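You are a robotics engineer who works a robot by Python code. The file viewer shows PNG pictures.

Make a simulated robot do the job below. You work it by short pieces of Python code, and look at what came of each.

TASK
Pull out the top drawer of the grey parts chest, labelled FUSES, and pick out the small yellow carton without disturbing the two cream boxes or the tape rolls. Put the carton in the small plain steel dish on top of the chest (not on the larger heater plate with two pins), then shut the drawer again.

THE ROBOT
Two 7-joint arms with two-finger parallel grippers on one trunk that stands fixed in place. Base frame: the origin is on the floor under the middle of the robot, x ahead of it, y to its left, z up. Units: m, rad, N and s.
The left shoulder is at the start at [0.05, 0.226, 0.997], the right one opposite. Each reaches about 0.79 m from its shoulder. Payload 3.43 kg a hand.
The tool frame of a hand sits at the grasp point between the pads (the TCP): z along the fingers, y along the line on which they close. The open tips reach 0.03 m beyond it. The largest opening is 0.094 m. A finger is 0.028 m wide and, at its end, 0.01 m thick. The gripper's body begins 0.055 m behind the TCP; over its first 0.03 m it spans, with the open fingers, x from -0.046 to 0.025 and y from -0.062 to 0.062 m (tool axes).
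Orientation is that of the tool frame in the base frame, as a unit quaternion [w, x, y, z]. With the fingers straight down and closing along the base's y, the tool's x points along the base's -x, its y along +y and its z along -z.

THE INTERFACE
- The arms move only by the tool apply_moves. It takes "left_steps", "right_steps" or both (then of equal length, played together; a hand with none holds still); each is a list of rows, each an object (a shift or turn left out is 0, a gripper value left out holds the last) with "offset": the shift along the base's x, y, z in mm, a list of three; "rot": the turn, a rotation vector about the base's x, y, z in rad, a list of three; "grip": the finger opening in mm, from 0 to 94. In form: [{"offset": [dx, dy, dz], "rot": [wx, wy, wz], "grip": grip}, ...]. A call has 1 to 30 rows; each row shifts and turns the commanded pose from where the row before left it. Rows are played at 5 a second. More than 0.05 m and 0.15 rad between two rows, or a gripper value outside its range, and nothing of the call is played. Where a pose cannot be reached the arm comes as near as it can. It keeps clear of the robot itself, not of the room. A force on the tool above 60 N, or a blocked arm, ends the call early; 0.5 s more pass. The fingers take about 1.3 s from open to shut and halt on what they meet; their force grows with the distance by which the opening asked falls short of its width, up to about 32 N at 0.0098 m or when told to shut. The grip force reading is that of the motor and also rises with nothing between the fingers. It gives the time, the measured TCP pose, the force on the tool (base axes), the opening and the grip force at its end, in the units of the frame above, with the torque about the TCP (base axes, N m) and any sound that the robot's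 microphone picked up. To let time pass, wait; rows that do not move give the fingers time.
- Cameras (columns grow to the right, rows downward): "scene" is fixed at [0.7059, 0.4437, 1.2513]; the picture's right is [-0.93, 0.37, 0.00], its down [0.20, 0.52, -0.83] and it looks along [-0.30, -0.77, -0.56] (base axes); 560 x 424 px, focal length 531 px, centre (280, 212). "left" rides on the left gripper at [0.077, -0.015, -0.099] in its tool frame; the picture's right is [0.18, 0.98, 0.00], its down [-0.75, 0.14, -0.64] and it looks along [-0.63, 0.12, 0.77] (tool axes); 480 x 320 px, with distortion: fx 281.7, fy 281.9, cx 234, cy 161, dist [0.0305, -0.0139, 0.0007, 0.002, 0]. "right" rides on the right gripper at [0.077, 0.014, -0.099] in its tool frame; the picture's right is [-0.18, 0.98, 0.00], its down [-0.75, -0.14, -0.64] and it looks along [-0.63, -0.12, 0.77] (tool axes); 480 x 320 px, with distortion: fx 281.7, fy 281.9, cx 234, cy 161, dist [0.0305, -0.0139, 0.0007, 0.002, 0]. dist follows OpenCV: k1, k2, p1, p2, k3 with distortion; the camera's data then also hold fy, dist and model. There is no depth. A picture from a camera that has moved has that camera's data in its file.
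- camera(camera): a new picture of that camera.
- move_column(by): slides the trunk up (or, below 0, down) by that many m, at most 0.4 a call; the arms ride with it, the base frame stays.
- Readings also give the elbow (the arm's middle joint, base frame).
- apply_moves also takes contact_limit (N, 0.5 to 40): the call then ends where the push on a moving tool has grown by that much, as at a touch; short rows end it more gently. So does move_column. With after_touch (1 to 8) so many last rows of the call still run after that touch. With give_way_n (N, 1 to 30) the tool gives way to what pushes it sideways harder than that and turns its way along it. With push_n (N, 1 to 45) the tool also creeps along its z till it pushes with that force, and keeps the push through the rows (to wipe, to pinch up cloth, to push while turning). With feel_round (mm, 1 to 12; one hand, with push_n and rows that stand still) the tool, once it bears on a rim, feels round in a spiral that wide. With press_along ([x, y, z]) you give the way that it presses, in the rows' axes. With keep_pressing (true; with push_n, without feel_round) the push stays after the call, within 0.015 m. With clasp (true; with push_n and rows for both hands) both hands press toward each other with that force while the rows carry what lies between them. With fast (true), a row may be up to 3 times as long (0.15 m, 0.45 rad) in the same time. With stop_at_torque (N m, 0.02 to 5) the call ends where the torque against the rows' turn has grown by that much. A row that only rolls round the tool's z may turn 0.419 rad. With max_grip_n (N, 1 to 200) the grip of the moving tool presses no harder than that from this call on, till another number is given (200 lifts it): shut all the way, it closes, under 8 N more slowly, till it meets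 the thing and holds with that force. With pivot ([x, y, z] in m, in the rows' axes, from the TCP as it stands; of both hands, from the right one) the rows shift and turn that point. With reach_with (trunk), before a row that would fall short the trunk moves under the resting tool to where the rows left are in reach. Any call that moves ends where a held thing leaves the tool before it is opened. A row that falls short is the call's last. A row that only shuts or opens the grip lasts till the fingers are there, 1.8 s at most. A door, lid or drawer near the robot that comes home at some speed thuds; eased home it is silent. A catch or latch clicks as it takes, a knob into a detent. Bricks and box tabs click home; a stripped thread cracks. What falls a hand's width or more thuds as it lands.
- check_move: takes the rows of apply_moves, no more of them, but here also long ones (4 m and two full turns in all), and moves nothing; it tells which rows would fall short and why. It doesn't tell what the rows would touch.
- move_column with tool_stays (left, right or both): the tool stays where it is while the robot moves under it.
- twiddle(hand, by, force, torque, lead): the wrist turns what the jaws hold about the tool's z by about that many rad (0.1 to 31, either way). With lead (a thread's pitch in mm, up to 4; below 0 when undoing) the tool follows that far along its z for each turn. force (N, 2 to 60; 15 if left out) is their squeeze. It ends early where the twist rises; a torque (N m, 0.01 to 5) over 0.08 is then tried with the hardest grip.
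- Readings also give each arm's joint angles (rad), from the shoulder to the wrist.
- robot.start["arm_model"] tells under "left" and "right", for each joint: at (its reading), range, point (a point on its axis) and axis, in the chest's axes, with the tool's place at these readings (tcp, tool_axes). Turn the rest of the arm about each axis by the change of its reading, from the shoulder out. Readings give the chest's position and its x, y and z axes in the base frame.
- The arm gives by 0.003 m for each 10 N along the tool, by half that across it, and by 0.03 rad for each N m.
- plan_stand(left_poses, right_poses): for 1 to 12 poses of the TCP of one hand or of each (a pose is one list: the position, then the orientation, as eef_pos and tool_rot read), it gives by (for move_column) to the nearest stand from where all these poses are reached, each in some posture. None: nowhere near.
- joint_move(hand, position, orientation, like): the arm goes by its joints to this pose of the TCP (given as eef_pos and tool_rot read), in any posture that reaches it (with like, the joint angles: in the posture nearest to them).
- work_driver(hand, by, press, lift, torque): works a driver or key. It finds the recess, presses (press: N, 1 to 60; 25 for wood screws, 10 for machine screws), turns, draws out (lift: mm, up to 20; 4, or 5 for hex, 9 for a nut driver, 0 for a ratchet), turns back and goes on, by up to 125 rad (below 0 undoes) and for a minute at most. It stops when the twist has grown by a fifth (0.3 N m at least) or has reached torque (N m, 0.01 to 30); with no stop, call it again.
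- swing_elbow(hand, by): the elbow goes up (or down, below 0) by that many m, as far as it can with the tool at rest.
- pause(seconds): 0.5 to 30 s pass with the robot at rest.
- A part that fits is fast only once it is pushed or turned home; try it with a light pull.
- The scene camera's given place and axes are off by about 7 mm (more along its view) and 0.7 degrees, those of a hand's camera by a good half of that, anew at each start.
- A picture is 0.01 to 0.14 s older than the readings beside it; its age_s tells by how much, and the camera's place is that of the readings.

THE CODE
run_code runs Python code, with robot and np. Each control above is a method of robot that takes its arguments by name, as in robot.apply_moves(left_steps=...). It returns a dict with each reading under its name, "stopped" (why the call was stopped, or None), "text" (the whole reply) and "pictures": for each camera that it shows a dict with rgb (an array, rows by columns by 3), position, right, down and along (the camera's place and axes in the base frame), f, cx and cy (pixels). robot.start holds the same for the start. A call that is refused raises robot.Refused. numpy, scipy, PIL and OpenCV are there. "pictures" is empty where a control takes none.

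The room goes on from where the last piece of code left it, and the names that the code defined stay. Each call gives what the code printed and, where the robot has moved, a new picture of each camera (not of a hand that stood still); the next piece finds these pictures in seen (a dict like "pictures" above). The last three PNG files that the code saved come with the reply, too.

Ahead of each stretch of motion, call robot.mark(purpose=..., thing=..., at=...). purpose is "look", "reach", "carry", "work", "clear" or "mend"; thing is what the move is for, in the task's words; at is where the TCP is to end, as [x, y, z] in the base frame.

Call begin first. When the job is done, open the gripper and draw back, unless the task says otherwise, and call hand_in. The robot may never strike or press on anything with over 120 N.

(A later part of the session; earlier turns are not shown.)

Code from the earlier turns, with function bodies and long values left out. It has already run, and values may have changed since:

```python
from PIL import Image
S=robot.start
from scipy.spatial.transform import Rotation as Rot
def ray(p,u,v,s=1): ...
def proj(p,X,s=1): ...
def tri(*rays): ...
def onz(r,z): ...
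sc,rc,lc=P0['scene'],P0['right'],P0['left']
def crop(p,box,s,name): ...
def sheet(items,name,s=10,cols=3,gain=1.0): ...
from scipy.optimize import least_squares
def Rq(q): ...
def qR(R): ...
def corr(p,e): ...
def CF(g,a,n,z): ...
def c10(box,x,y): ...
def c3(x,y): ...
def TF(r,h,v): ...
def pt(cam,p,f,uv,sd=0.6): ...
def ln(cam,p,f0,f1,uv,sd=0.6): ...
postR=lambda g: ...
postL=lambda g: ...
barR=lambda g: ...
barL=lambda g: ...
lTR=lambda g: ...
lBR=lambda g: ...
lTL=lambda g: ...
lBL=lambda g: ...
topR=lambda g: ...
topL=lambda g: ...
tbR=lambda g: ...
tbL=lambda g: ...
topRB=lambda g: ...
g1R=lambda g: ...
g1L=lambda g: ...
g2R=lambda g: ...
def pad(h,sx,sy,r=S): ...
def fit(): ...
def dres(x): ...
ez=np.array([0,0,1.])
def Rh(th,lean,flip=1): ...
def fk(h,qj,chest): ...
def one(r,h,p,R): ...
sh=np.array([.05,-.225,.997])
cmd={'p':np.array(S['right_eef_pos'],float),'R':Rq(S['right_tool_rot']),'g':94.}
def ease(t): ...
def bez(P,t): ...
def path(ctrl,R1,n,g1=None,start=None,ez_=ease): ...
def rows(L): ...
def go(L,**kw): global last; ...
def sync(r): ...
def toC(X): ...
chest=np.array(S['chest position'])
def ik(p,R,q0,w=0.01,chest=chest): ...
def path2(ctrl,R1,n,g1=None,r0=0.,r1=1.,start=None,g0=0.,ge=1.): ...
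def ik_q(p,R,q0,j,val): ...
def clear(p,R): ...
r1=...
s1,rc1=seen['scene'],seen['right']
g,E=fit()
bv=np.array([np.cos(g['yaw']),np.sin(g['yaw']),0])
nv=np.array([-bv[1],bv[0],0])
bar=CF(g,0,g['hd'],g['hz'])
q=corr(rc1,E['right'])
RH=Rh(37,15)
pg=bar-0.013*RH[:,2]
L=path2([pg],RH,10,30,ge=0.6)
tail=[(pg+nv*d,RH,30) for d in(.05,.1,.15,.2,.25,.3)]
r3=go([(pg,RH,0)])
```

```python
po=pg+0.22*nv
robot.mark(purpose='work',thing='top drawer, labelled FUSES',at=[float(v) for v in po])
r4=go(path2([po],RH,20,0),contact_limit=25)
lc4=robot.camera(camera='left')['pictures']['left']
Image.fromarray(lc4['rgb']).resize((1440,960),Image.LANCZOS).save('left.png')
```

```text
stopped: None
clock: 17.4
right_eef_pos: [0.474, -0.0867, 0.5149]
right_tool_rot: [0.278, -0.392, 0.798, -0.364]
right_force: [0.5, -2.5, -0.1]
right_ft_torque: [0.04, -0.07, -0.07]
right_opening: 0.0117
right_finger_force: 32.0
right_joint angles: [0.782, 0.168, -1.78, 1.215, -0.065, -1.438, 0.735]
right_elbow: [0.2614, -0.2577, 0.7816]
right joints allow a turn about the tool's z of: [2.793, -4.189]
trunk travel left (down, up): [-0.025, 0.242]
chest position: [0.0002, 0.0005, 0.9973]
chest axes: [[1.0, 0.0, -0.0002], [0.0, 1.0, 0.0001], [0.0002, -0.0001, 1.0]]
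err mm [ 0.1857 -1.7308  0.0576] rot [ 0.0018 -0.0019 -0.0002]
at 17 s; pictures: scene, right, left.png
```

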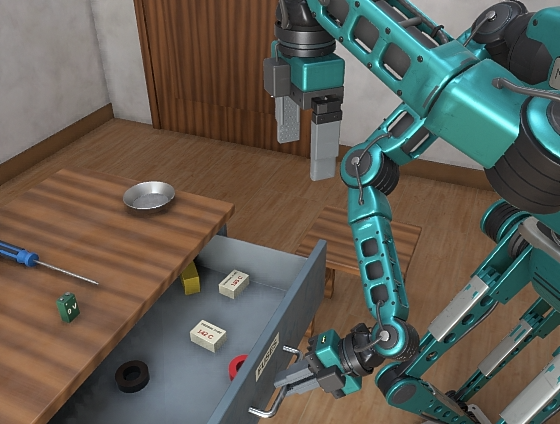

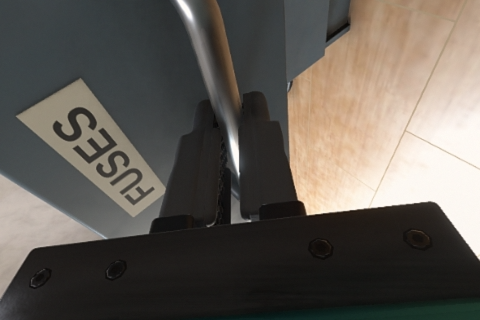

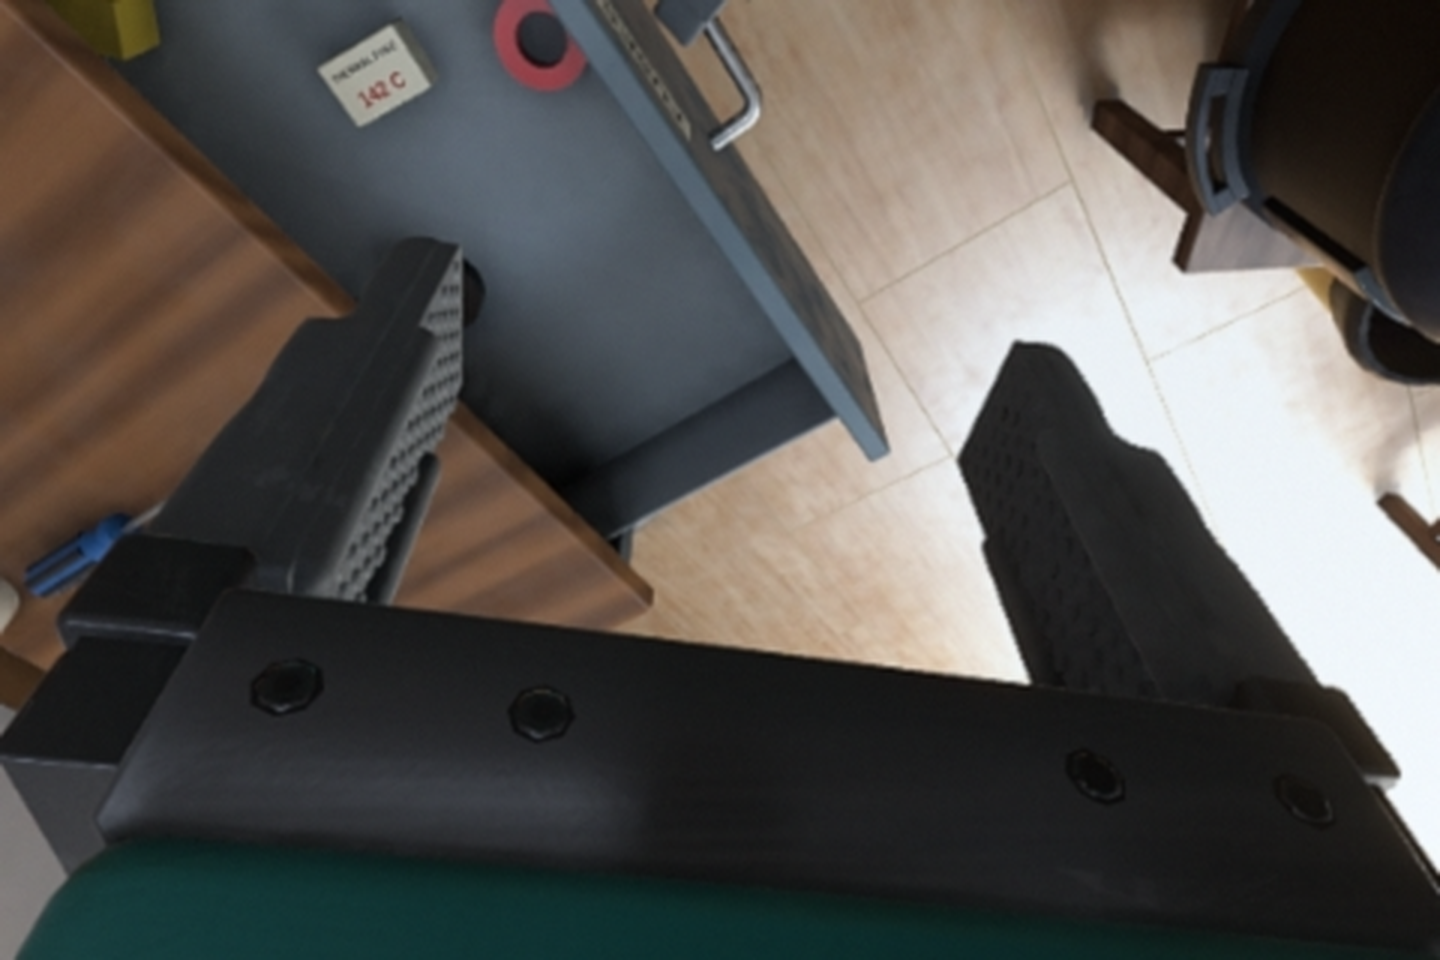

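```python
s4=seen['scene']
sheet([(s4,(165,245,265,365)),(lc4,(0,0,160,70))],'a.png',s=9,cols=2,gain=1.3)
qs=corr(s4,E['scene']);ql=corr(lc4,E['left'])
for uv in[(186,295),(200,291)]: print(toC(onz(ray(qs,*uv),0.45)))
for uv in[(125,60),(160,43)]: print(toC(onz(ray(ql,*c3(*uv)),0.45)))
```

```text
[-0.1693 -0.0553  0.45  ]
[-0.1923 -0.0336  0.45  ]
[-0.1766 -0.0856  0.45  ]
[-0.1696 -0.0572  0.45  ]
at 17 s; pictures: none, as the robot has not moved
```

```python
sheet([(s4,(165,245,265,365))],'a.png',s=9,gain=1.3)
sheet([(lc4,(0,0,160,70))],'b.png',s=9,gain=1.3)
sheet([(sc,(360,230,560,424))],'c.png',s=6,gain=1.2)
```

```text
at 17 s; pictures: a.png, b.png, c.png
```

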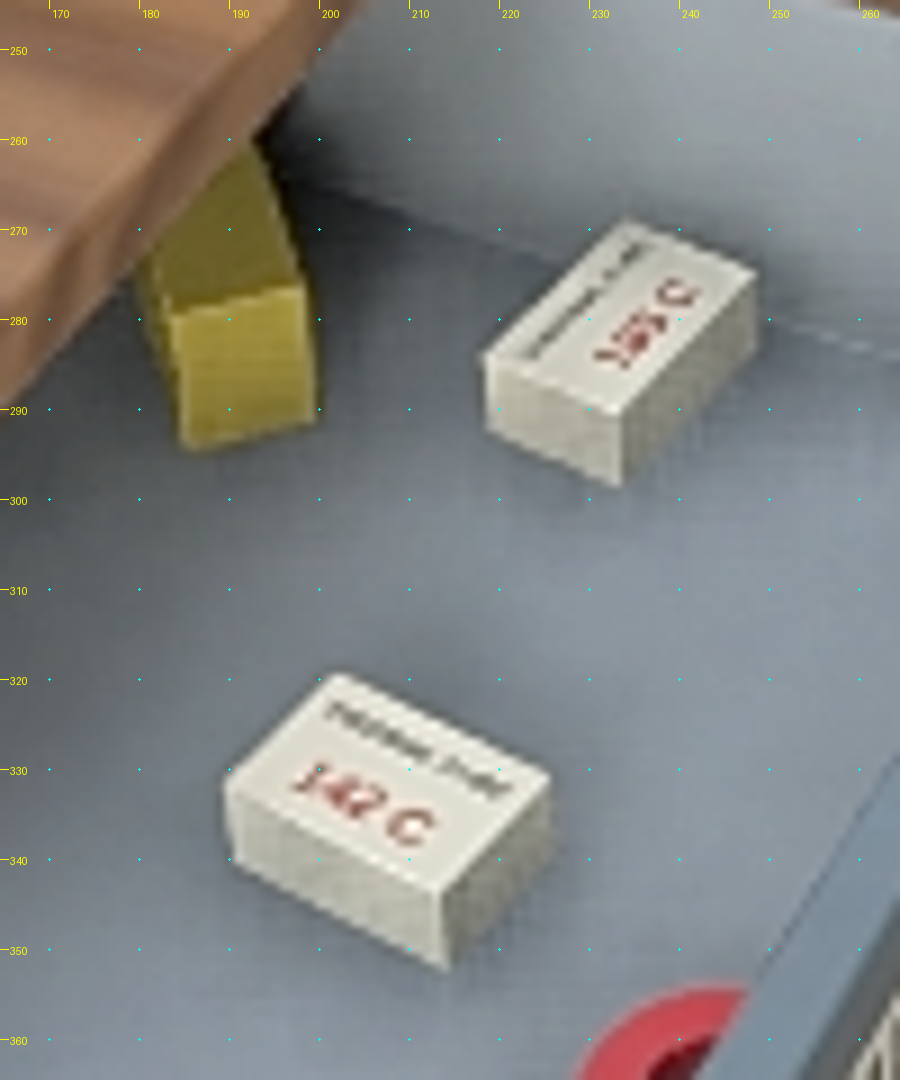

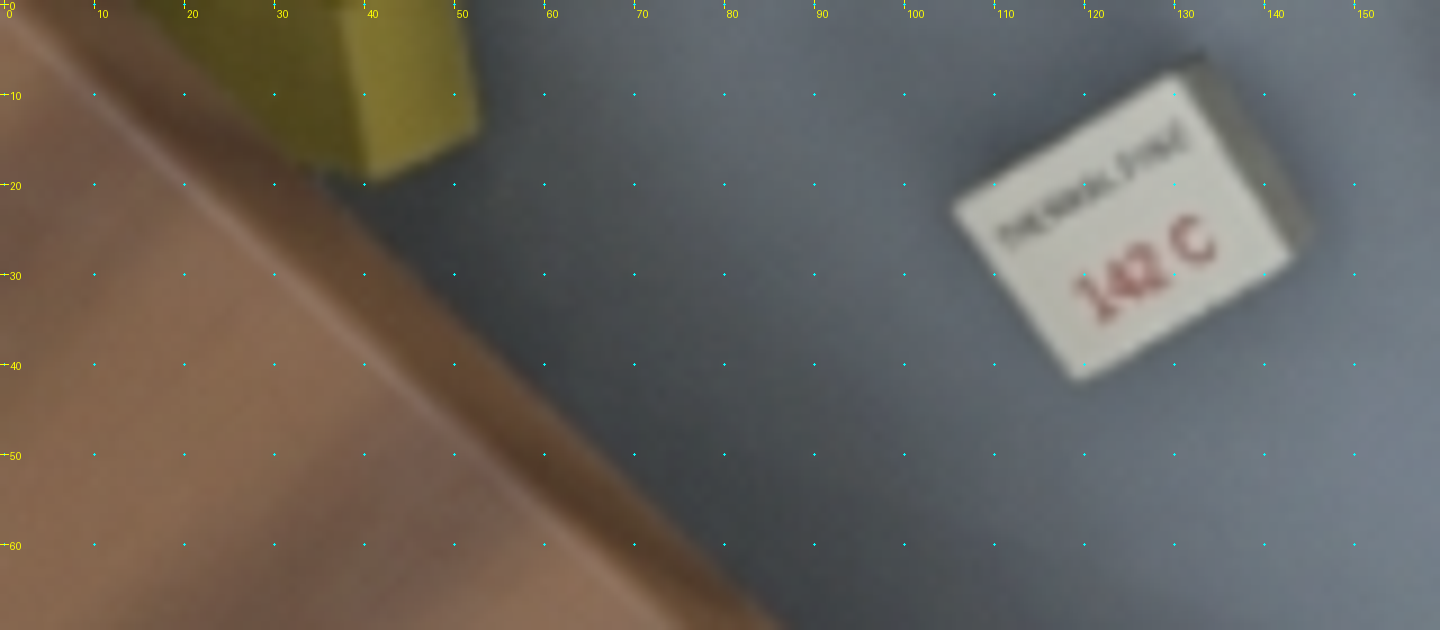

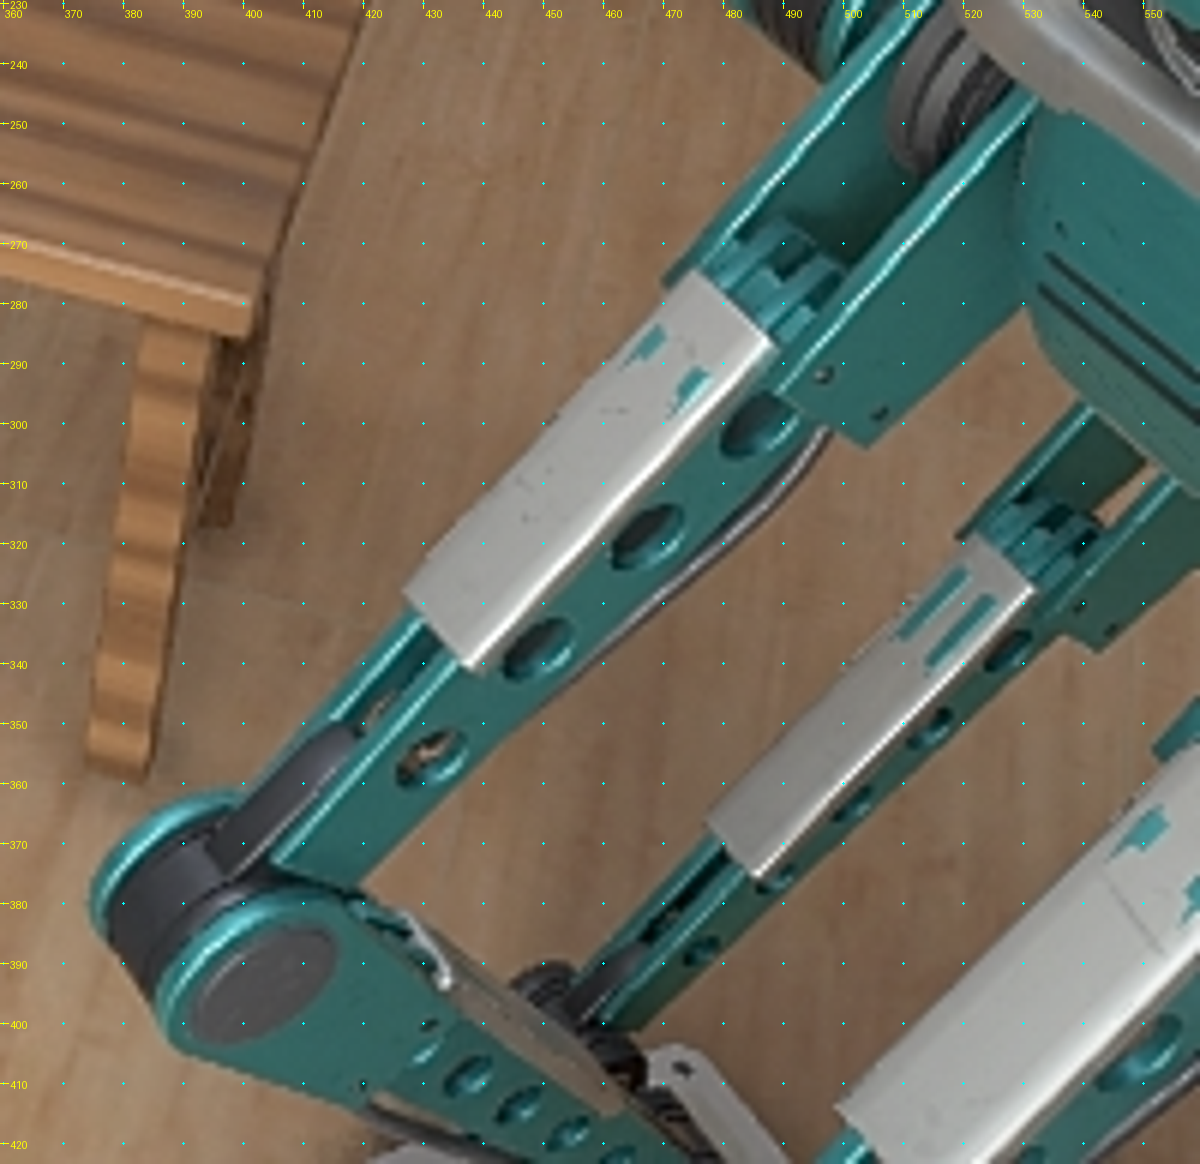

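```python
M=np.array([1,-1,1.])
def mir(r): return r[0]*M,r[1]*M
for a,b in[((437,341.5),(498.5,414)),((474.5,294),(550,368))]:
    X,e=tri(ray(qs,*a),mir(ray(qs,*b)));print('leg',X,toC(X),e)
def ony(r,y): o,d=r; return o+d*(y-o[1])/d[1]
y0=X[1]
for nm,uv,dy in[('plate outer bottom',(426.5,328.5),-.04),('knee outer front',(374.5,380),-.055),('knee outer top',(392,362),-.055),('knee inner axis',(403,393.5),.03)]:
    X=ony(ray(qs,*uv),y0+dy);print(nm,X,toC(X))
for nm,a,b in[('142 a',(189.2,331.3),(119,42.3)),('142 b',(213.7,343.6),(143.5,28.3)),('142 c',(225.8,330.7),(130,7.5)),('142 d',(202,319),(105,22.7)),('142 b low',(214.5,352.5),(146,25)),('Y top l',(183.3,279.3),(41,20)),('Y low l',(185,294.7),(53,14))]:
    X,e=tri(ray(qs,*a),ray(ql,*b));print(nm,X,toC(X),e)
```

```text
leg [ 0.1882 -0.083   0.492 ] [-0.2044  0.4705  0.492 ] [np.float64(0.1), np.float64(0.1)]
leg [ 0.1186 -0.09    0.58  ] [-0.2585  0.5146  0.58  ] [np.float64(0.4), np.float64(0.4)]
plate outer bottom [ 0.1758 -0.13    0.4758] [-0.2463  0.4459  0.4758]
knee outer front [ 0.27   -0.145   0.3494] [-0.1902  0.3688  0.3494]
knee outer top [ 0.2333 -0.145   0.3879] [-0.2161  0.3947  0.3879]
knee inner axis [ 0.2644 -0.06    0.4071] [-0.1341  0.4329  0.4071]
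142 a [ 0.6065 -0.3006  0.4743] [-0.0616  0.0211  0.4743] [np.float64(0.4), np.float64(0.4)]
142 b [ 0.5707 -0.2518  0.4743] [-0.0525  0.081   0.4743] [np.float64(0.2), np.float64(0.2)]
142 c [ 0.5392 -0.2764  0.4724] [-0.0921  0.0857  0.4724] [np.float64(0.1), np.float64(0.1)]
142 d [ 0.5746 -0.3247  0.473 ] [-0.1012  0.0266  0.473 ] [np.float64(0.4), np.float64(0.4)]
142 b low [ 0.5711 -0.2529  0.4486] [-0.053   0.0798  0.4486] [np.float64(0.5), np.float64(0.5)]
Y top l [ 0.5851 -0.4318  0.495 ] [-0.1693 -0.0568  0.495 ] [np.float64(0.5), np.float64(0.5)]
Y low l [ 0.5856 -0.4329  0.4494] [-0.1697 -0.0579  0.4494] [np.float64(0.3), np.float64(0.3)]
at 17 s; pictures: none, as the robot has not moved
```

```python
po=pg+0.345*nv
L=path2([po],RH,12,0)
c=robot.check_move(right_steps=rows(L));print(c['text'])
if 'every row is in reach' in c['text']:
    robot.mark(purpose='work',thing='top drawer, labelled FUSES',at=[float(v) for v in po])
    r5=go(L,contact_limit=10)
    print('pulled',(np.array(r5['right_eef_pos'])-r3['right_eef_pos'])@nv)
    lc5=robot.camera(camera='left')['pictures']['left']
    Image.fromarray(lc5['rgb']).resize((1440,960),Image.LANCZOS).save('left.png')
```

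```text
every row is in reach
stopped: stopped in row 8 (right hand): the force on the tool changed by as much as was asked; the commanded pose now lies on the row's line, as far along as the tool got
clock: 21.8
right_eef_pos: [0.4167, -0.0289, 0.5145]
right_tool_rot: [0.279, -0.392, 0.797, -0.366]
right_force: [-0.4, -1.0, 0.7]
right_ft_torque: [-0.13, -0.05, -0.06]
right_opening: 0.0117
right_finger_force: 31.8
right_joint angles: [0.705, 0.035, -1.81, 1.222, -0.101, -1.6, 0.771]
right_elbow: [0.2441, -0.2187, 0.7648]
right joints allow a turn about the tool's z of: [2.618, -4.189]
trunk travel left (down, up): [-0.025, 0.241]
chest position: [0.0001, 0.0006, 0.9976]
chest axes: [[1.0, 0.0, 0.0], [0.0, 1.0, 0.0], [0.0, 0.0, 1.0]]
stopped in row 8 (right hand): the force on the tool changed by as much as was asked; the commanded pose now lies on the row's line, as far along as the tool got
err mm [ 31.1176 -32.4753  -0.3424] rot [-0.0014 -0.0057  0.0002]
pulled 0.3007326691384677
at 22 s; pictures: scene, right, left.png
```

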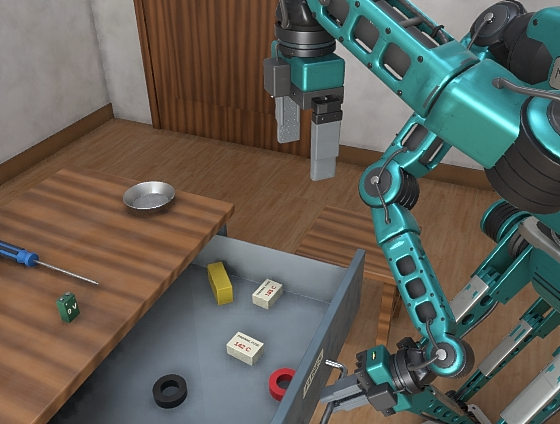

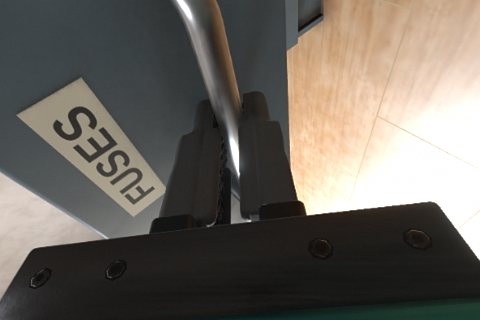

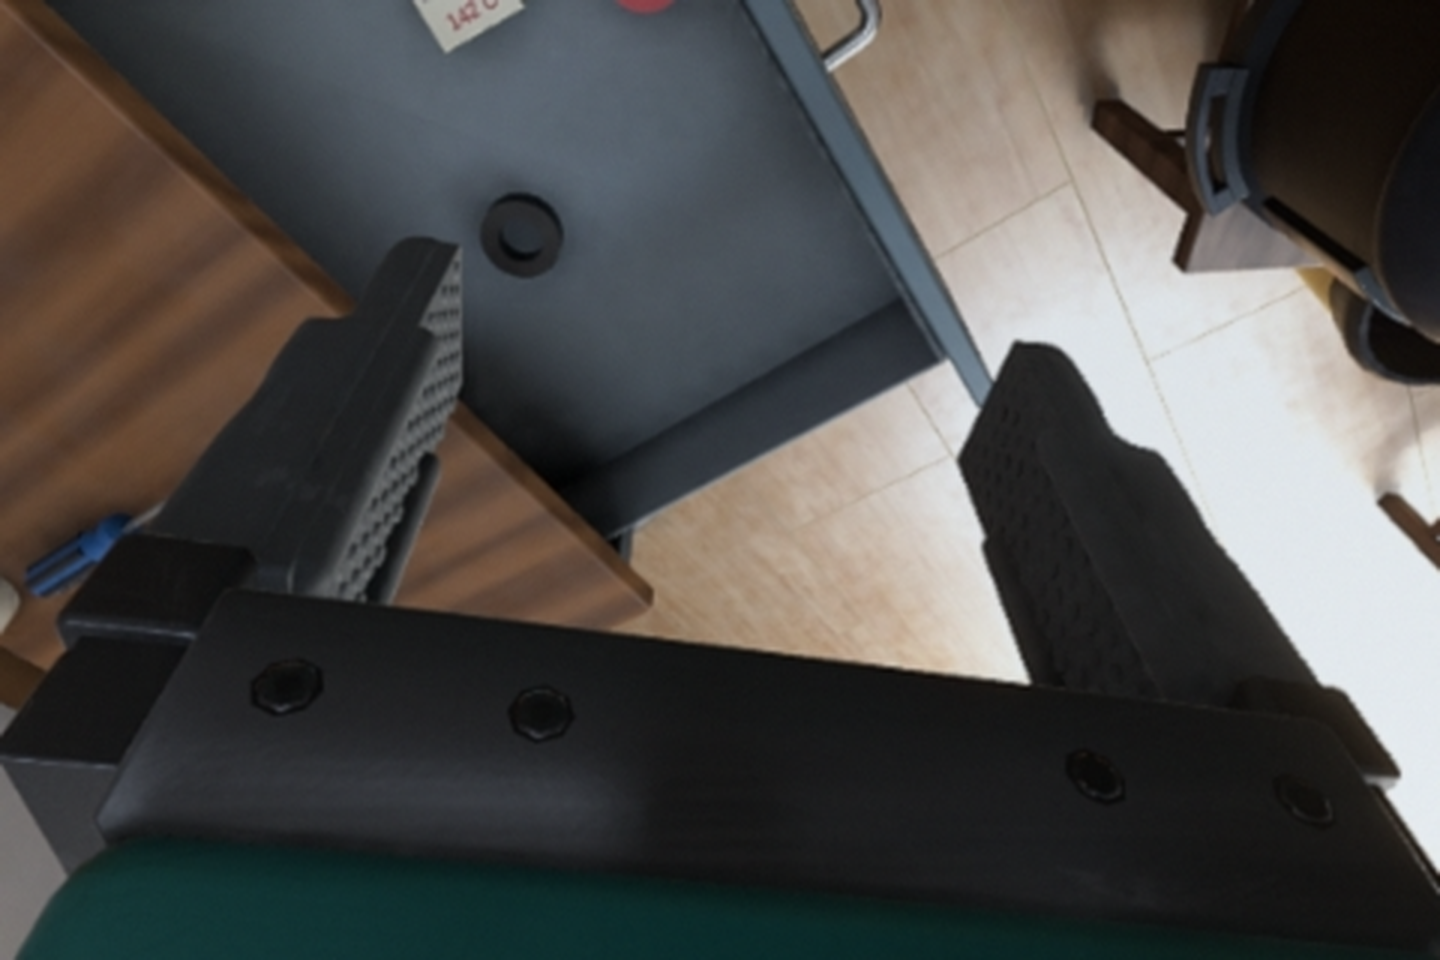

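```python
s5=seen['scene']
cmd['p']=pg+0.3007*nv
sheet([(s5,(190,225,310,325))],'a.png',s=10,gain=1.2)
sheet([(s5,(300,235,400,335)),(s5,(340,325,440,424))],'b.png',s=8,cols=2,gain=1.2)
sheet([(sc,(250,0,380,190)),(s1,(230,200,380,360))],'c.png',s=6,cols=2,gain=1.2)
```

```text
at 22 s; pictures: a.png, b.png, c.png
```

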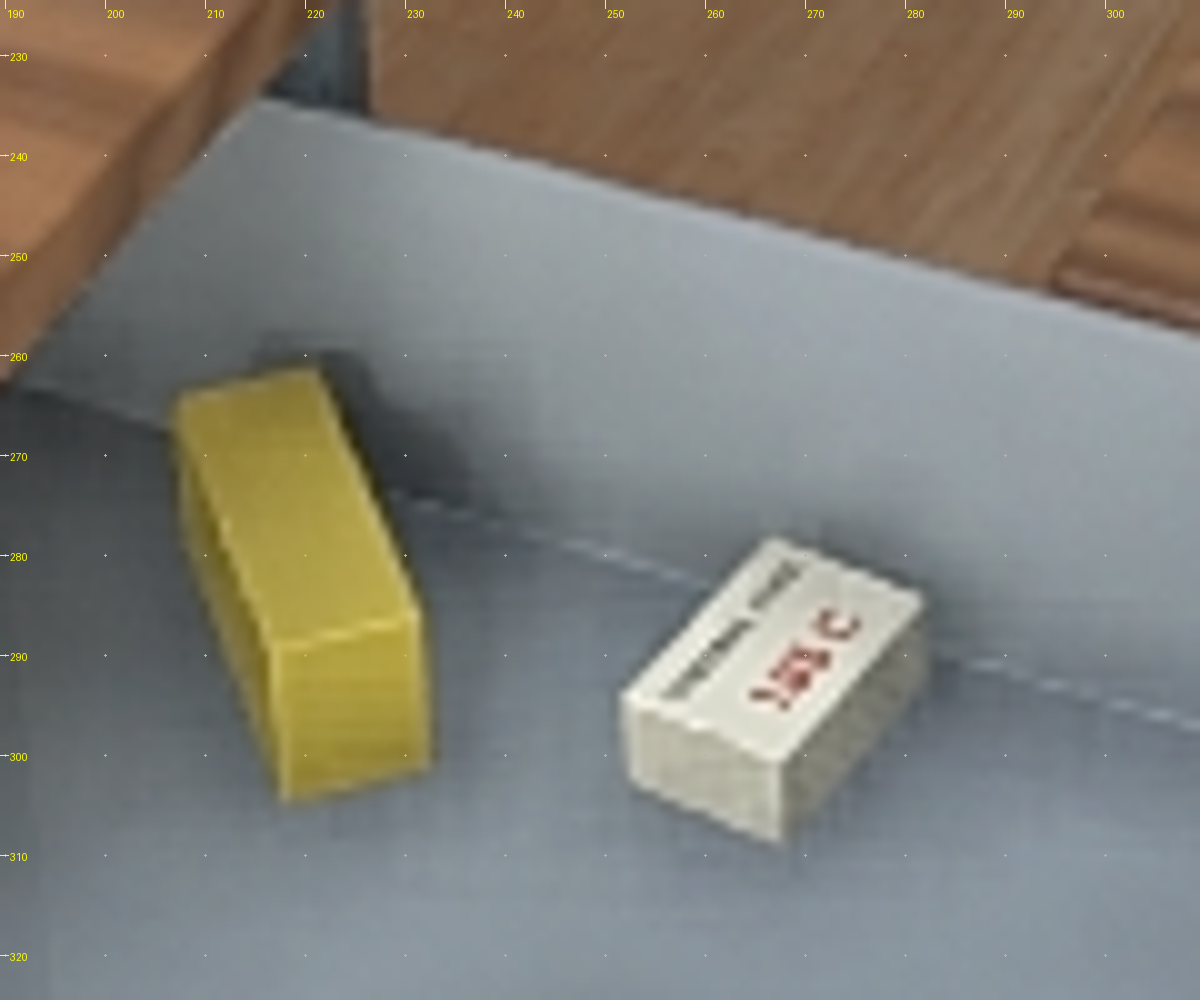

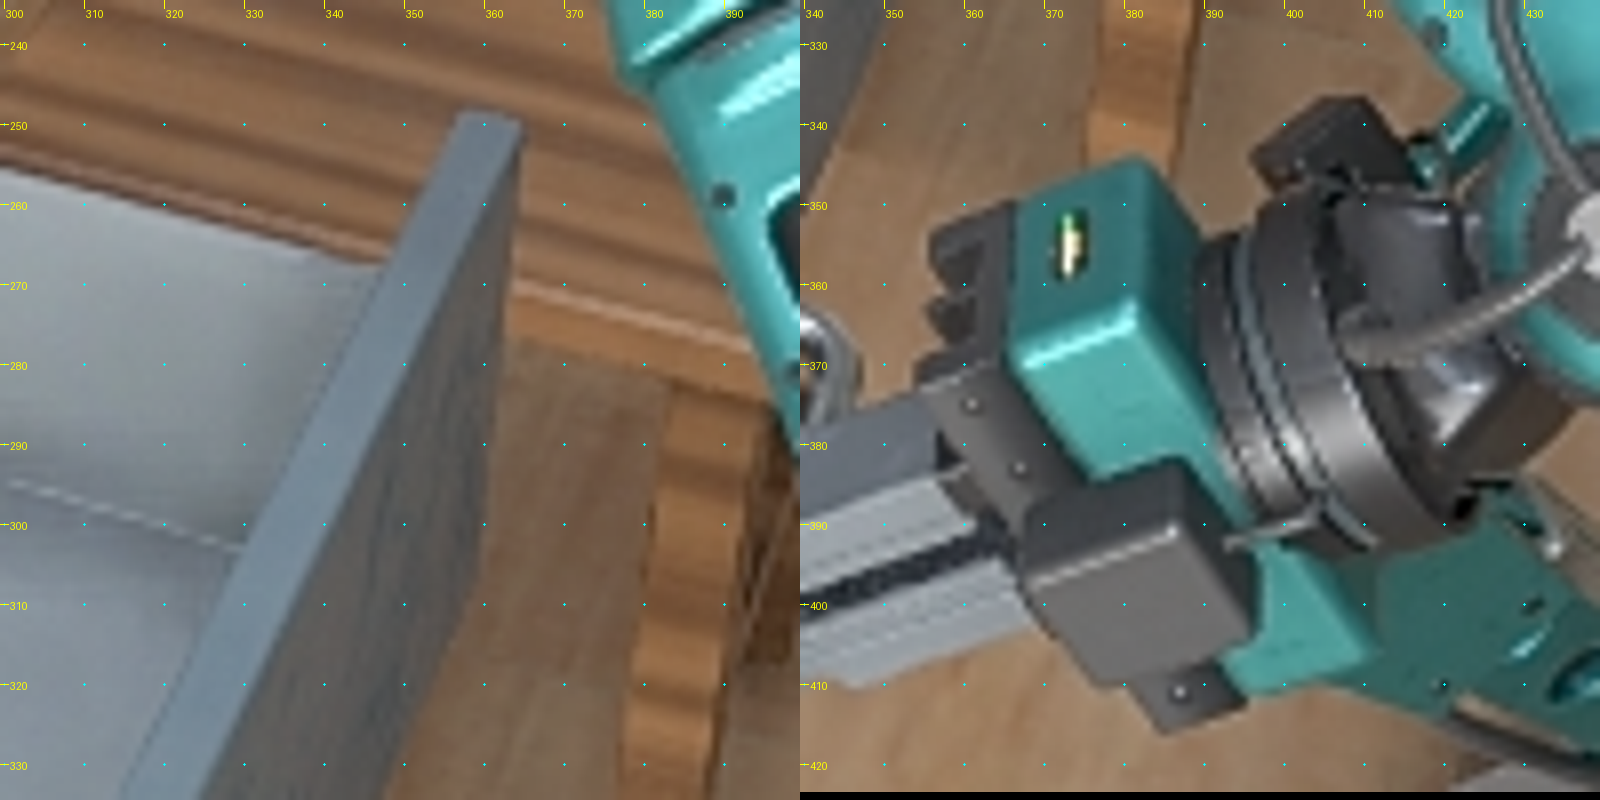

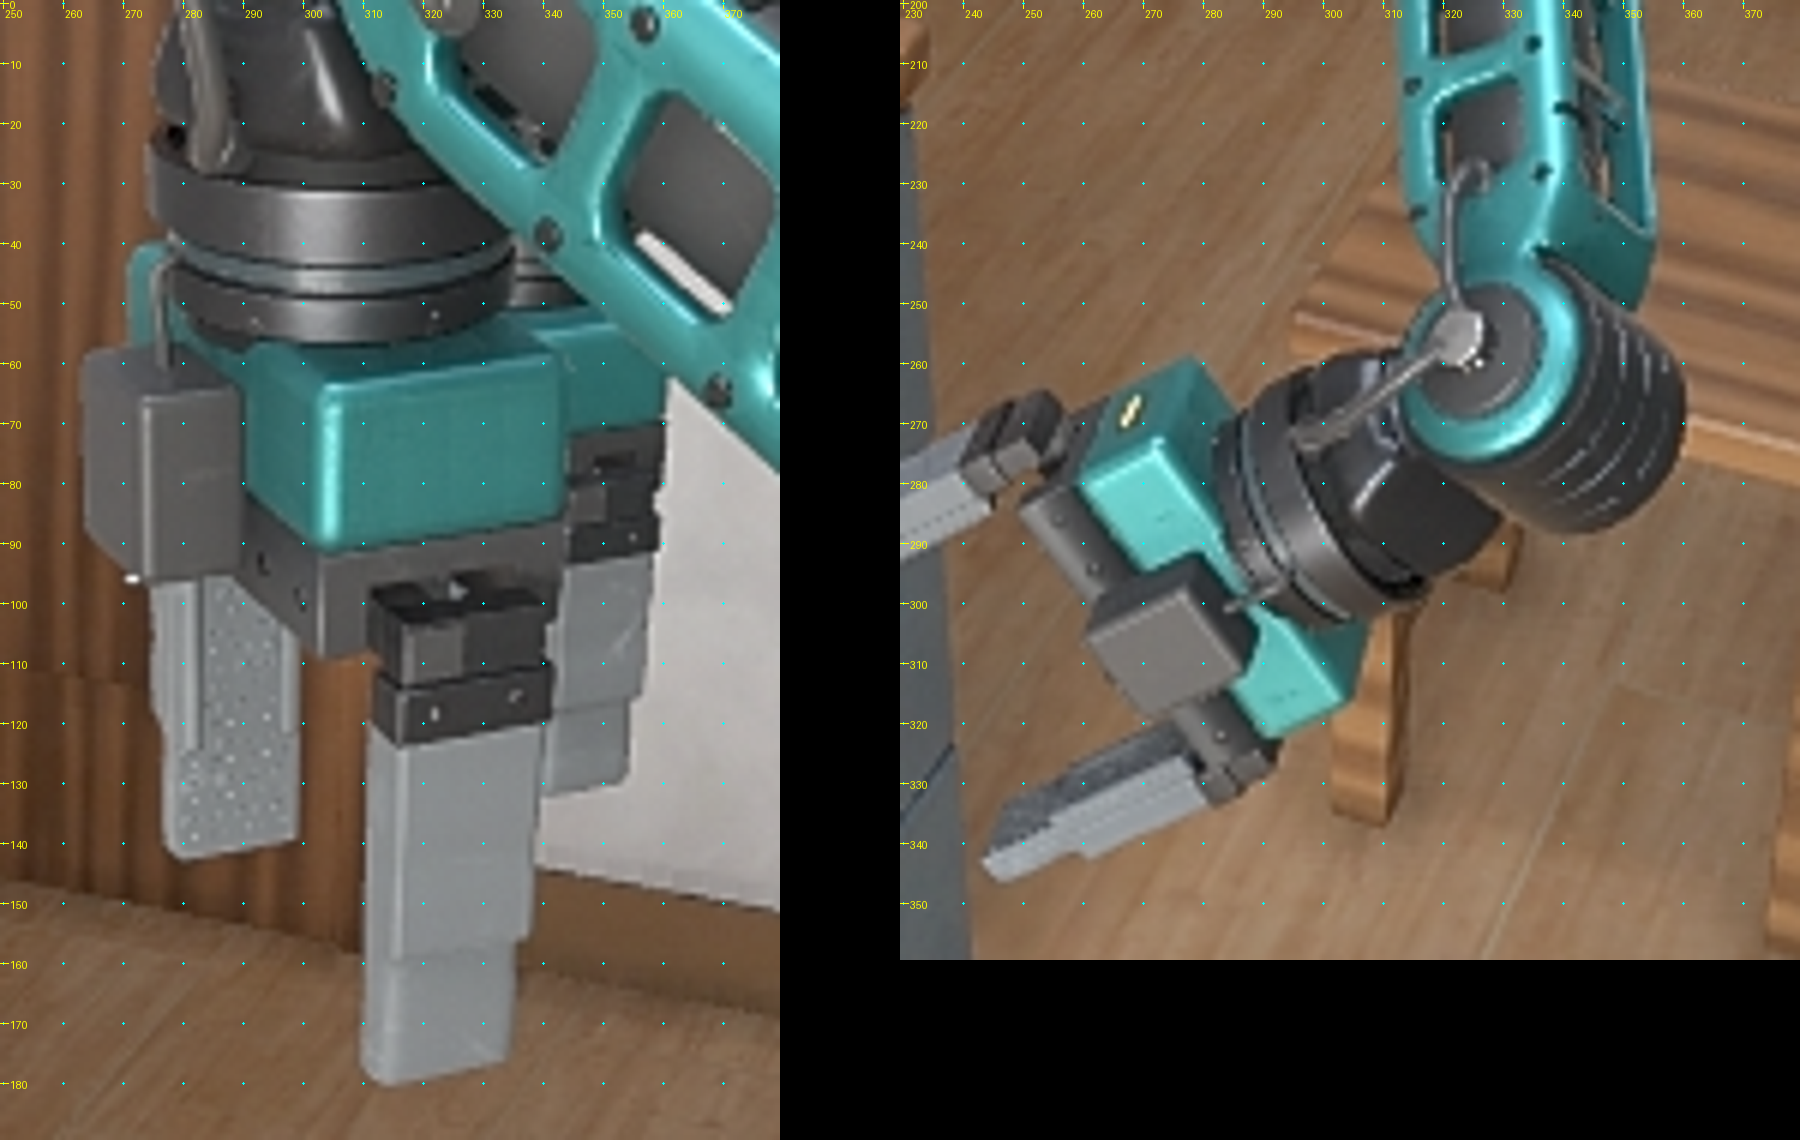

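```python
zf=0.449
for nm,uv,z in[('Y top near l',(217,289),.495),('Y top near r',(231.5,285.8),.495),('Y top far r',(221.3,261),.495),('Y top far l',(207,264),.495),('Y low near l',(218,305),zf),('Y low near r',(233,301.3),zf),('Y low far l',(208,279.5),zf),
  ('185 a',(251.3,293.7),.474),('185 b',(267.3,300.3),.474),('185 c',(282,284.2),.474),('185 d',(266.7,278),.474),('floor edge',(232,275),zf),('floor edge',(320,300.5),zf),('front top out',(364.8,250),.594),('front top in',(357.5,247.8),.594)]:
    X=onz(ray(qs,*uv),z);print(nm,X,toC(X))
def ona(r,a): o,d=r; return o+d*(a-toC(o)[0])/(d@bv)
aw=toC(onz(ray(qs,232,275),zf))[0]
print('wall top',toC(ona(ray(qs,240,241),aw)),toC(ona(ray(qs,330,264.5),aw)))
print('left wall',toC(onz(ray(ql,*c3(898,299)),zf)),toC(ona(ray(ql,*c3(935,361)),-aw)))
s=least_squares(dres,[.6,-.5,.65,.06]);dish=s.x;print('dish',dish,toC(dish[:3]))
```

```text
Y top near l [ 0.5268 -0.3744  0.495 ] [-0.1701  0.025   0.495 ]
Y top near r [ 0.4959 -0.3723  0.495 ] [-0.1906  0.0483  0.495 ]
Y top far r [ 0.4922 -0.4595  0.495 ] [-0.2547 -0.0108  0.495 ]
Y top far l [ 0.5245 -0.4615  0.495 ] [-0.2332 -0.035   0.495 ]
Y low near l [ 0.528  -0.3753  0.449 ] [-0.17    0.0236  0.449 ]
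Y low near r [ 0.4949 -0.374   0.449 ] [-0.1924  0.0479  0.449 ]
Y low far l [ 0.5258 -0.4631  0.449 ] [-0.2334 -0.0371  0.449 ]
185 a [ 0.4587 -0.3555  0.474 ] [-0.205   0.0865  0.474 ]
185 b [ 0.4344 -0.3238  0.474 ] [-0.1999  0.1261  0.474 ]
185 c [ 0.3874 -0.3585  0.474 ] [-0.2577  0.1347  0.474 ]
185 d [ 0.4108 -0.3901  0.474 ] [-0.2634  0.0958  0.474 ]
floor edge [ 0.4709 -0.4572  0.449 ] [-0.2681  0.0059  0.449 ]
floor edge [ 0.321  -0.3051  0.449 ] [-0.267   0.2194  0.449 ]
front top out [ 0.2477 -0.2644  0.594 ] [-0.2901  0.3     0.594 ]
front top in [ 0.2576 -0.2761  0.594 ] [-0.2914  0.2847  0.594 ]
wall top [-0.2681  0.0324  0.5539] [-0.2681  0.2369  0.5536]
left wall [0.2706 0.2622 0.449 ] [0.2681 0.2715 0.555 ]
dish [ 0.6141 -0.5553  0.6447  0.0559] [-0.236  -0.1647  0.6447]
at 22 s; pictures: none, as the robot has not moved
```

```python
def toolray(r,h,p,uv,cam='scene'):
    o,d=ray(corr(p,E[cam]),*uv);R=Rq(r[h+'_tool_rot']);return R.T@(o-r[h+'_eef_pos']),R.T@d
def onax(r,i,v): o,d=r;return o+d*(v-o[i])/d[i]
for nm,uv,x in[('teal top near',(303,61.5),-.025),('teal bot near',(303,91),-.025),('rail bot',(303,109),-.024),('teal top far',(270.5,41),-.025),('teal top near +x',(342.5,57),.025),('box top near',(274,65.5),-.046),('box top far',(263,59),-.046),('box bot',(274,96),-.046)]:
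    print(nm,onax(toolray(S,'left',sc,uv),0,x))
for nm,uv in[('flange l',(274,28)),('flange r',(335,42))]: print(nm,onax(toolray(S,'left',sc,uv),1,-0.015 if nm[-1]=='l' else 0.015))
print('cam px',proj(qs,seen['right']['position']))
for uv in[(396,344),(405,336.5),(410,337),(415,345)]: print('cam housing',[onax(toolray(r5,'right',s5,uv),0,x) for x in(.07,.09,.11)])
def boxpts(lo,hi,st=0.007):
    ax=[np.linspace(l,h,max(2,int((h-l)/st)+2)) for l,h in zip(lo,hi)]
    P=np.array(np.meshgrid(*ax)).reshape(3,-1).T
    return P[np.any(np.isclose(P,lo)|np.isclose(P,hi),axis=1)]
def cyl(r,z0,z1): return np.array([[r*np.cos(a),r*np.sin(a),z] for a in np.linspace(0,6.28,36) for z in np.linspace(z0,z1,12)])
Rc=np.array([[-.18,.98,0],[-.75,-.14,-.64],[-.63,-.12,.77]]).T
BODY={'body':boxpts([-.026,-.055,-.115],[.026,.055,-.055]),'side':boxpts([-.046,-.02,-.115],[-.025,.02,-.07]),'flange':cyl(.043,-.16,-.115),'wrist':cyl(.055,-.23,-.16),'cam':boxpts([-.024,-.022,-.028],[.024,.022,.003])@Rc.T+[.077,.014,-.099]}
def hand(w):
    w=w/2000;H=dict(BODY);f=np.vstack([boxpts([-.014,w,.003],[.014,w+.01,.03]),boxpts([-.016,w,-.055],[.016,w+.016,.003])]);H['fing']=np.vstack([f,f*[1,-1,1]]);return H
def OB(a0,a1,n0,n1,z0,z1): return (CF(g,(a0+a1)/2,(n0+n1)/2,(z0+z1)/2),g['yaw'],np.array([a1-a0,n1-n0,z1-z0])/2)
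yc=np.array([0.510,-0.417,0.472]);yyaw=np.radians(88)
def world(pull=0.3007,carton=True):
    W={'top':OB(-.307,.307,-.45,.003,.597,.62),'floor':OB(-.28,.28,-.4,pull,.43,.449),'wallR':OB(-.28,-.267,-.4,pull,.44,.555),'sideR':OB(-.3,-.28,-.45,-.015,0,.6),'front':OB(-.293,.293,pull-.018,pull,.434,.596),
     'bar':OB(-.076,.076,pull+.0315,pull+.0435,.5013,.5133),'b185':OB(-.264,-.199,pull-.215,pull-.165,.449,.474),'b142':OB(-.102,-.052,pull-.199,pull-.133,.449,.474),'dish':(np.array([dish[0],dish[1],.632]),0,np.array([.056,.056,.013]))}
    if carton: W['carton']=(yc,yyaw,np.array([.044,.016,.023]))
    return W
def dist(p,R,w,W,extra=None,top=3):
    H=hand(w)
    if extra is not None: H['held']=extra
    out=[]
    for hn,P in H.items():
        X=P@R.T+p
        for wn,(c,yaw,hs) in W.items():
            Y=np.abs((X-c)@Rot.from_euler('z',yaw).as_matrix())-hs
            d=(np.linalg.norm(np.maximum(Y,0),axis=1)+np.minimum(Y.max(1),0)).min();out.append((int(round(d*1000)),hn,wn))
    return sorted(out)[:top]
def Rp(th,yaw):
    th=np.radians(th);u=np.array([np.cos(yaw),np.sin(yaw),0]);z=-u*np.sin(th)-ez*np.cos(th);x=u*np.cos(th)-ez*np.sin(th);return np.array([x,np.cross(z,x),z]).T
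uy=np.array([np.cos(yyaw),np.sin(yyaw),0])
for th in(30,35,40,45):
  for off in(.015,.025):
    p=yc+off*uy;p[2]=.491;R=Rp(th,yyaw);print(th,off,round(np.linalg.norm(p-.19*R[:,2]-sh),3),dist(p,R,56,world(),top=6))
```

```text
teal top near [-0.025   0.0487 -0.1073]
teal bot near [-0.025   0.0496 -0.0766]
rail bot [-0.024   0.0481 -0.0559]
teal top far [-0.025  -0.0426 -0.1036]
teal top near +x [ 0.025   0.0388 -0.1025]
box top near [-0.046   0.0218 -0.0978]
box top far [-0.046  -0.0114 -0.0948]
box bot [-0.046   0.0201 -0.0637]
flange l [-0.0311 -0.015  -0.1255]
flange r [ 0.0277  0.015  -0.1115]
cam px [399.2654 350.1837]
cam housing [array([ 0.07  , -0.0052, -0.1032]), array([ 0.09  ,  0.0084, -0.0955]), array([ 0.11  ,  0.022 , -0.0879])]
cam housing [array([ 0.07  , -0.0122, -0.1237]), array([ 0.09  ,  0.0012, -0.1166]), array([ 0.11  ,  0.0147, -0.1096])]
cam housing [array([ 0.07  , -0.0078, -0.1304]), array([ 0.09  ,  0.0057, -0.1235]), array([ 0.11  ,  0.0193, -0.1167])]
cam housing [array([ 0.07  ,  0.0099, -0.1299]), array([ 0.09  ,  0.0239, -0.123 ]), array([ 0.11  ,  0.038 , -0.1161])]
30 0.015 0.582 [(-2, 'body', 'top'), (5, 'side', 'top'), (9, 'fing', 'floor'), (12, 'fing', 'carton'), (13, 'flange', 'top'), (20, 'fing', 'wallR')]
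30 0.025 0.581 [(2, 'body', 'top'), (9, 'fing', 'floor'), (11, 'side', 'top'), (12, 'fing', 'carton'), (20, 'flange', 'top'), (22, 'fing', 'b185')]
35 0.015 0.586 [(3, 'body', 'top'), (9, 'fing', 'floor'), (11, 'side', 'top'), (12, 'fing', 'carton'), (19, 'fing', 'wallR'), (20, 'flange', 'top')]
35 0.025 0.585 [(9, 'body', 'top'), (9, 'fing', 'floor'), (12, 'fing', 'carton'), (17, 'side', 'top'), (22, 'fing', 'b185'), (26, 'fing', 'wallR')]
40 0.015 0.591 [(10, 'body', 'top'), (10, 'fing', 'floor'), (12, 'fing', 'carton'), (17, 'side', 'top'), (18, 'fing', 'wallR'), (21, 'cam', 'b142')]
40 0.025 0.59 [(10, 'fing', 'floor'), (12, 'fing', 'carton'), (16, 'body', 'top'), (19, 'cam', 'b142'), (22, 'fing', 'b185'), (23, 'side', 'top')]
45 0.015 0.597 [(9, 'cam', 'b142'), (11, 'fing', 'floor'), (12, 'fing', 'carton'), (17, 'fing', 'wallR'), (18, 'body', 'top'), (23, 'side', 'top')]
45 0.025 0.597 [(8, 'cam', 'b142'), (11, 'fing', 'floor'), (12, 'fing', 'carton'), (21, 'fing', 'b185'), (23, 'body', 'top'), (24, 'fing', 'wallR')]
at 22 s; pictures: none, as the robot has not moved
```

```python
BODY['body']=boxpts([-.026,-.051,-.109],[.026,.051,-.055]);BODY['side']=boxpts([-.046,-.022,-.10],[-.025,.022,-.062])
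RP=Rp(39,yyaw);pk=yc+0.02*uy;pk[2]=.491
pk0=pk+0.065*uy+0.06*ez
p_out=cmd['p']-0.04*RH[:,2]
La=[(cmd['p'].copy(),RH,30)]+path2([p_out],RH,4,30,start={'p':cmd['p'],'R':RH,'g':30})
st={'p':p_out,'R':RH,'g':30}
Lb=path2([p_out+0.17*ez+0.0*nv,pk0+0.10*uy+0.17*ez-[0.03,0,0],pk0],RP,27,56,r0=0.0,r1=0.97,start=st)
print('max rot',max(np.linalg.norm(r['rot']) for r in rows(La+Lb)),'max off',max(np.linalg.norm(r['offset']) for r in rows(La+Lb)))
W=world();qq=np.array(r5['right_joint angles'])
for p,R,w in La+Lb+[(pk0+(pk-pk0)*t,RP,56) for t in(.25,.5,.75,1)]:
    qq,e=ik(p,R,qq);print(p.round(3),qq.round(2),round(e,3),fk('right',qq,chest)[2][3].round(2),dist(p,R,w,W,top=2))
print(robot.check_move(right_steps=rows(La[-1:]+Lb+[(pk,RP,56)]))['text'])
```

```text
max rot 0.1377876910364443 max off 26.453105431539868
[ 0.417 -0.028  0.515] [ 0.71  0.04 -1.81  1.23 -0.09 -1.6   0.77] 0.0 [ 0.24 -0.22  0.76] [(6, 'fing', 'front'), (7, 'fing', 'bar')]
[ 0.413 -0.026  0.518] [ 0.71  0.04 -1.81  1.25 -0.09 -1.62  0.76] 0.0 [ 0.24 -0.22  0.76] [(7, 'fing', 'bar'), (11, 'fing', 'front')]
[ 0.402 -0.021  0.526] [ 0.7   0.04 -1.81  1.3  -0.1  -1.67  0.76] 0.0 [ 0.24 -0.22  0.76] [(7, 'fing', 'bar'), (22, 'fing', 'front')]
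[ 0.392 -0.015  0.535] [ 0.7   0.04 -1.81  1.34 -0.1  -1.72  0.76] 0.0 [ 0.24 -0.22  0.76] [(13, 'fing', 'bar'), (33, 'fing', 'front')]
[ 0.388 -0.013  0.538] [ 0.7   0.04 -1.81  1.36 -0.1  -1.74  0.76] 0.0 [ 0.24 -0.22  0.76] [(17, 'fing', 'bar'), (37, 'fing', 'front')]
[ 0.388 -0.013  0.54 ] [ 0.7   0.04 -1.81  1.36 -0.1  -1.74  0.76] 0.0 [ 0.24 -0.22  0.76] [(18, 'fing', 'bar'), (37, 'fing', 'front')]
[ 0.388 -0.013  0.545] [ 0.7   0.03 -1.8   1.37 -0.1  -1.76  0.77] 0.0 [ 0.24 -0.22  0.76] [(18, 'fing', 'bar'), (37, 'fing', 'front')]
[ 0.388 -0.014  0.553] [ 0.7   0.03 -1.78  1.39 -0.1  -1.8   0.79] 0.0 [ 0.24 -0.22  0.76] [(20, 'fing', 'bar'), (36, 'fing', 'front')]
[ 0.389 -0.015  0.564] [ 0.71  0.03 -1.76  1.41 -0.11 -1.84  0.82] 0.0 [ 0.24 -0.22  0.76] [(24, 'fing', 'bar'), (35, 'fing', 'front')]
[ 0.39  -0.018  0.577] [ 0.71  0.03 -1.73  1.44 -0.11 -1.89  0.85] 0.0 [ 0.25 -0.22  0.76] [(31, 'fing', 'bar'), (33, 'fing', 'front')]
[ 0.392 -0.022  0.591] [ 0.71  0.04 -1.69  1.46 -0.12 -1.95  0.89] 0.0 [ 0.25 -0.22  0.77] [(29, 'fing', 'front'), (40, 'fing', 'bar')]
[ 0.394 -0.028  0.606] [ 0.71  0.04 -1.65  1.49 -0.12 -2.    0.93] 0.0 [ 0.25 -0.22  0.77] [(27, 'fing', 'front'), (52, 'fing', 'bar')]
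[ 0.398 -0.037  0.621] [ 0.54  0.04 -1.39  1.52 -0.41 -2.01  0.78] 0.0 [ 0.21 -0.22  0.74] [(28, 'fing', 'front'), (65, 'fing', 'bar')]
[ 0.404 -0.049  0.636] [ 0.45  0.02 -1.23  1.54 -0.57 -2.01  0.73] 0.0 [ 0.19 -0.21  0.73] [(27, 'fing', 'front'), (79, 'fing', 'bar')]
[ 0.41  -0.064  0.648] [ 0.39 -0.   -1.11  1.56 -0.68 -2.01  0.72] 0.0 [ 0.17 -0.21  0.72] [(20, 'fing', 'front'), (93, 'fing', 'bar')]
[ 0.418 -0.081  0.659] [ 0.36 -0.02 -1.    1.58 -0.75 -2.01  0.74] 0.0 [ 0.17 -0.2   0.72] [(20, 'fing', 'front'), (93, 'body', 'front')]
[ 0.426 -0.102  0.667] [ 0.35 -0.03 -0.91  1.59 -0.79 -2.01  0.78] 0.0 [ 0.16 -0.2   0.72] [(28, 'fing', 'front'), (81, 'body', 'front')]
[ 0.436 -0.124  0.671] [ 0.35 -0.03 -0.82  1.59 -0.8  -2.01  0.84] 0.0 [ 0.17 -0.2   0.72] [(43, 'fing', 'front'), (70, 'body', 'front')]
[ 0.445 -0.147  0.672] [ 0.36 -0.02 -0.74  1.58 -0.79 -2.    0.92] 0.0 [ 0.17 -0.2   0.72] [(55, 'fing', 'front'), (66, 'body', 'front')]
[ 0.455 -0.171  0.67 ] [ 0.37 -0.01 -0.66  1.55 -0.77 -1.99  1.  ] 0.0 [ 0.17 -0.21  0.72] [(58, 'cam', 'front'), (68, 'body', 'front')]
[ 0.465 -0.195  0.664] [ 0.38 -0.01 -0.57  1.52 -0.75 -1.96  1.09] 0.0 [ 0.18 -0.21  0.72] [(43, 'cam', 'front'), (77, 'body', 'front')]
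[ 0.474 -0.218  0.656] [ 0.4  -0.   -0.49  1.47 -0.73 -1.93  1.17] 0.0 [ 0.18 -0.21  0.72] [(38, 'cam', 'front'), (93, 'body', 'front')]
[ 0.482 -0.24   0.645] [ 0.41  0.   -0.42  1.41 -0.71 -1.89  1.26] 0.0 [ 0.19 -0.22  0.73] [(34, 'cam', 'front'), (98, 'body', 'front')]
[ 0.49  -0.26   0.632] [ 0.43  0.   -0.35  1.35 -0.68 -1.84  1.35] 0.0 [ 0.19 -0.22  0.73] [(29, 'cam', 'front'), (87, 'fing', 'top')]
[ 0.496 -0.278  0.618] [ 0.45  0.01 -0.29  1.28 -0.66 -1.8   1.43] 0.0 [ 0.2  -0.22  0.73] [(37, 'cam', 'front'), (69, 'fing', 'top')]
[ 0.501 -0.293  0.603] [ 0.47  0.01 -0.24  1.2  -0.64 -1.75  1.5 ] 0.0 [ 0.21 -0.22  0.74] [(54, 'cam', 'front'), (54, 'fing', 'top')]
[ 0.505 -0.305  0.589] [ 0.49  0.02 -0.2   1.13 -0.62 -1.7   1.57] 0.0 [ 0.21 -0.23  0.74] [(47, 'fing', 'top'), (69, 'body', 'top')]
[ 0.508 -0.315  0.577] [ 0.51  0.02 -0.17  1.06 -0.61 -1.65  1.63] 0.0 [ 0.22 -0.23  0.74] [(40, 'fing', 'top'), (55, 'body', 'top')]
[ 0.51  -0.323  0.566] [ 0.53  0.03 -0.14  1.   -0.59 -1.61  1.67] 0.0 [ 0.22 -0.23  0.75] [(38, 'fing', 'top'), (45, 'body', 'top')]
[ 0.512 -0.328  0.558] [ 0.55  0.03 -0.13  0.95 -0.59 -1.58  1.7 ] 0.0 [ 0.22 -0.23  0.75] [(37, 'fing', 'top'), (39, 'body', 'top')]
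[ 0.513 -0.331  0.553] [ 0.55  0.03 -0.12  0.92 -0.58 -1.56  1.72] 0.0 [ 0.23 -0.23  0.75] [(35, 'body', 'top'), (36, 'fing', 'top')]
[ 0.513 -0.332  0.551] [ 0.56  0.03 -0.12  0.91 -0.58 -1.56  1.72] 0.0 [ 0.23 -0.23  0.75] [(34, 'body', 'top'), (36, 'fing', 'top')]
[ 0.512 -0.348  0.536] [ 0.57  0.06 -0.11  0.84 -0.57 -1.49  1.74] 0.0 [ 0.23 -0.24  0.75] [(21, 'fing', 'carton'), (23, 'body', 'top')]
[ 0.512 -0.365  0.521] [ 0.59  0.08 -0.1   0.76 -0.56 -1.42  1.76] 0.0 [ 0.23 -0.25  0.76] [(12, 'fing', 'carton'), (19, 'body', 'top')]
[ 0.511 -0.381  0.506] [ 0.62  0.1  -0.1   0.65 -0.56 -1.34  1.78] 0.0 [ 0.24 -0.25  0.76] [(12, 'fing', 'carton'), (17, 'body', 'top')]
[ 0.511 -0.397  0.491] [ 0.67  0.12 -0.1   0.5  -0.56 -1.24  1.82] 0.0 [ 0.25 -0.26  0.77] [(10, 'fing', 'floor'), (12, 'fing', 'carton')]
every row is in reach
at 22 s; pictures: scene
```

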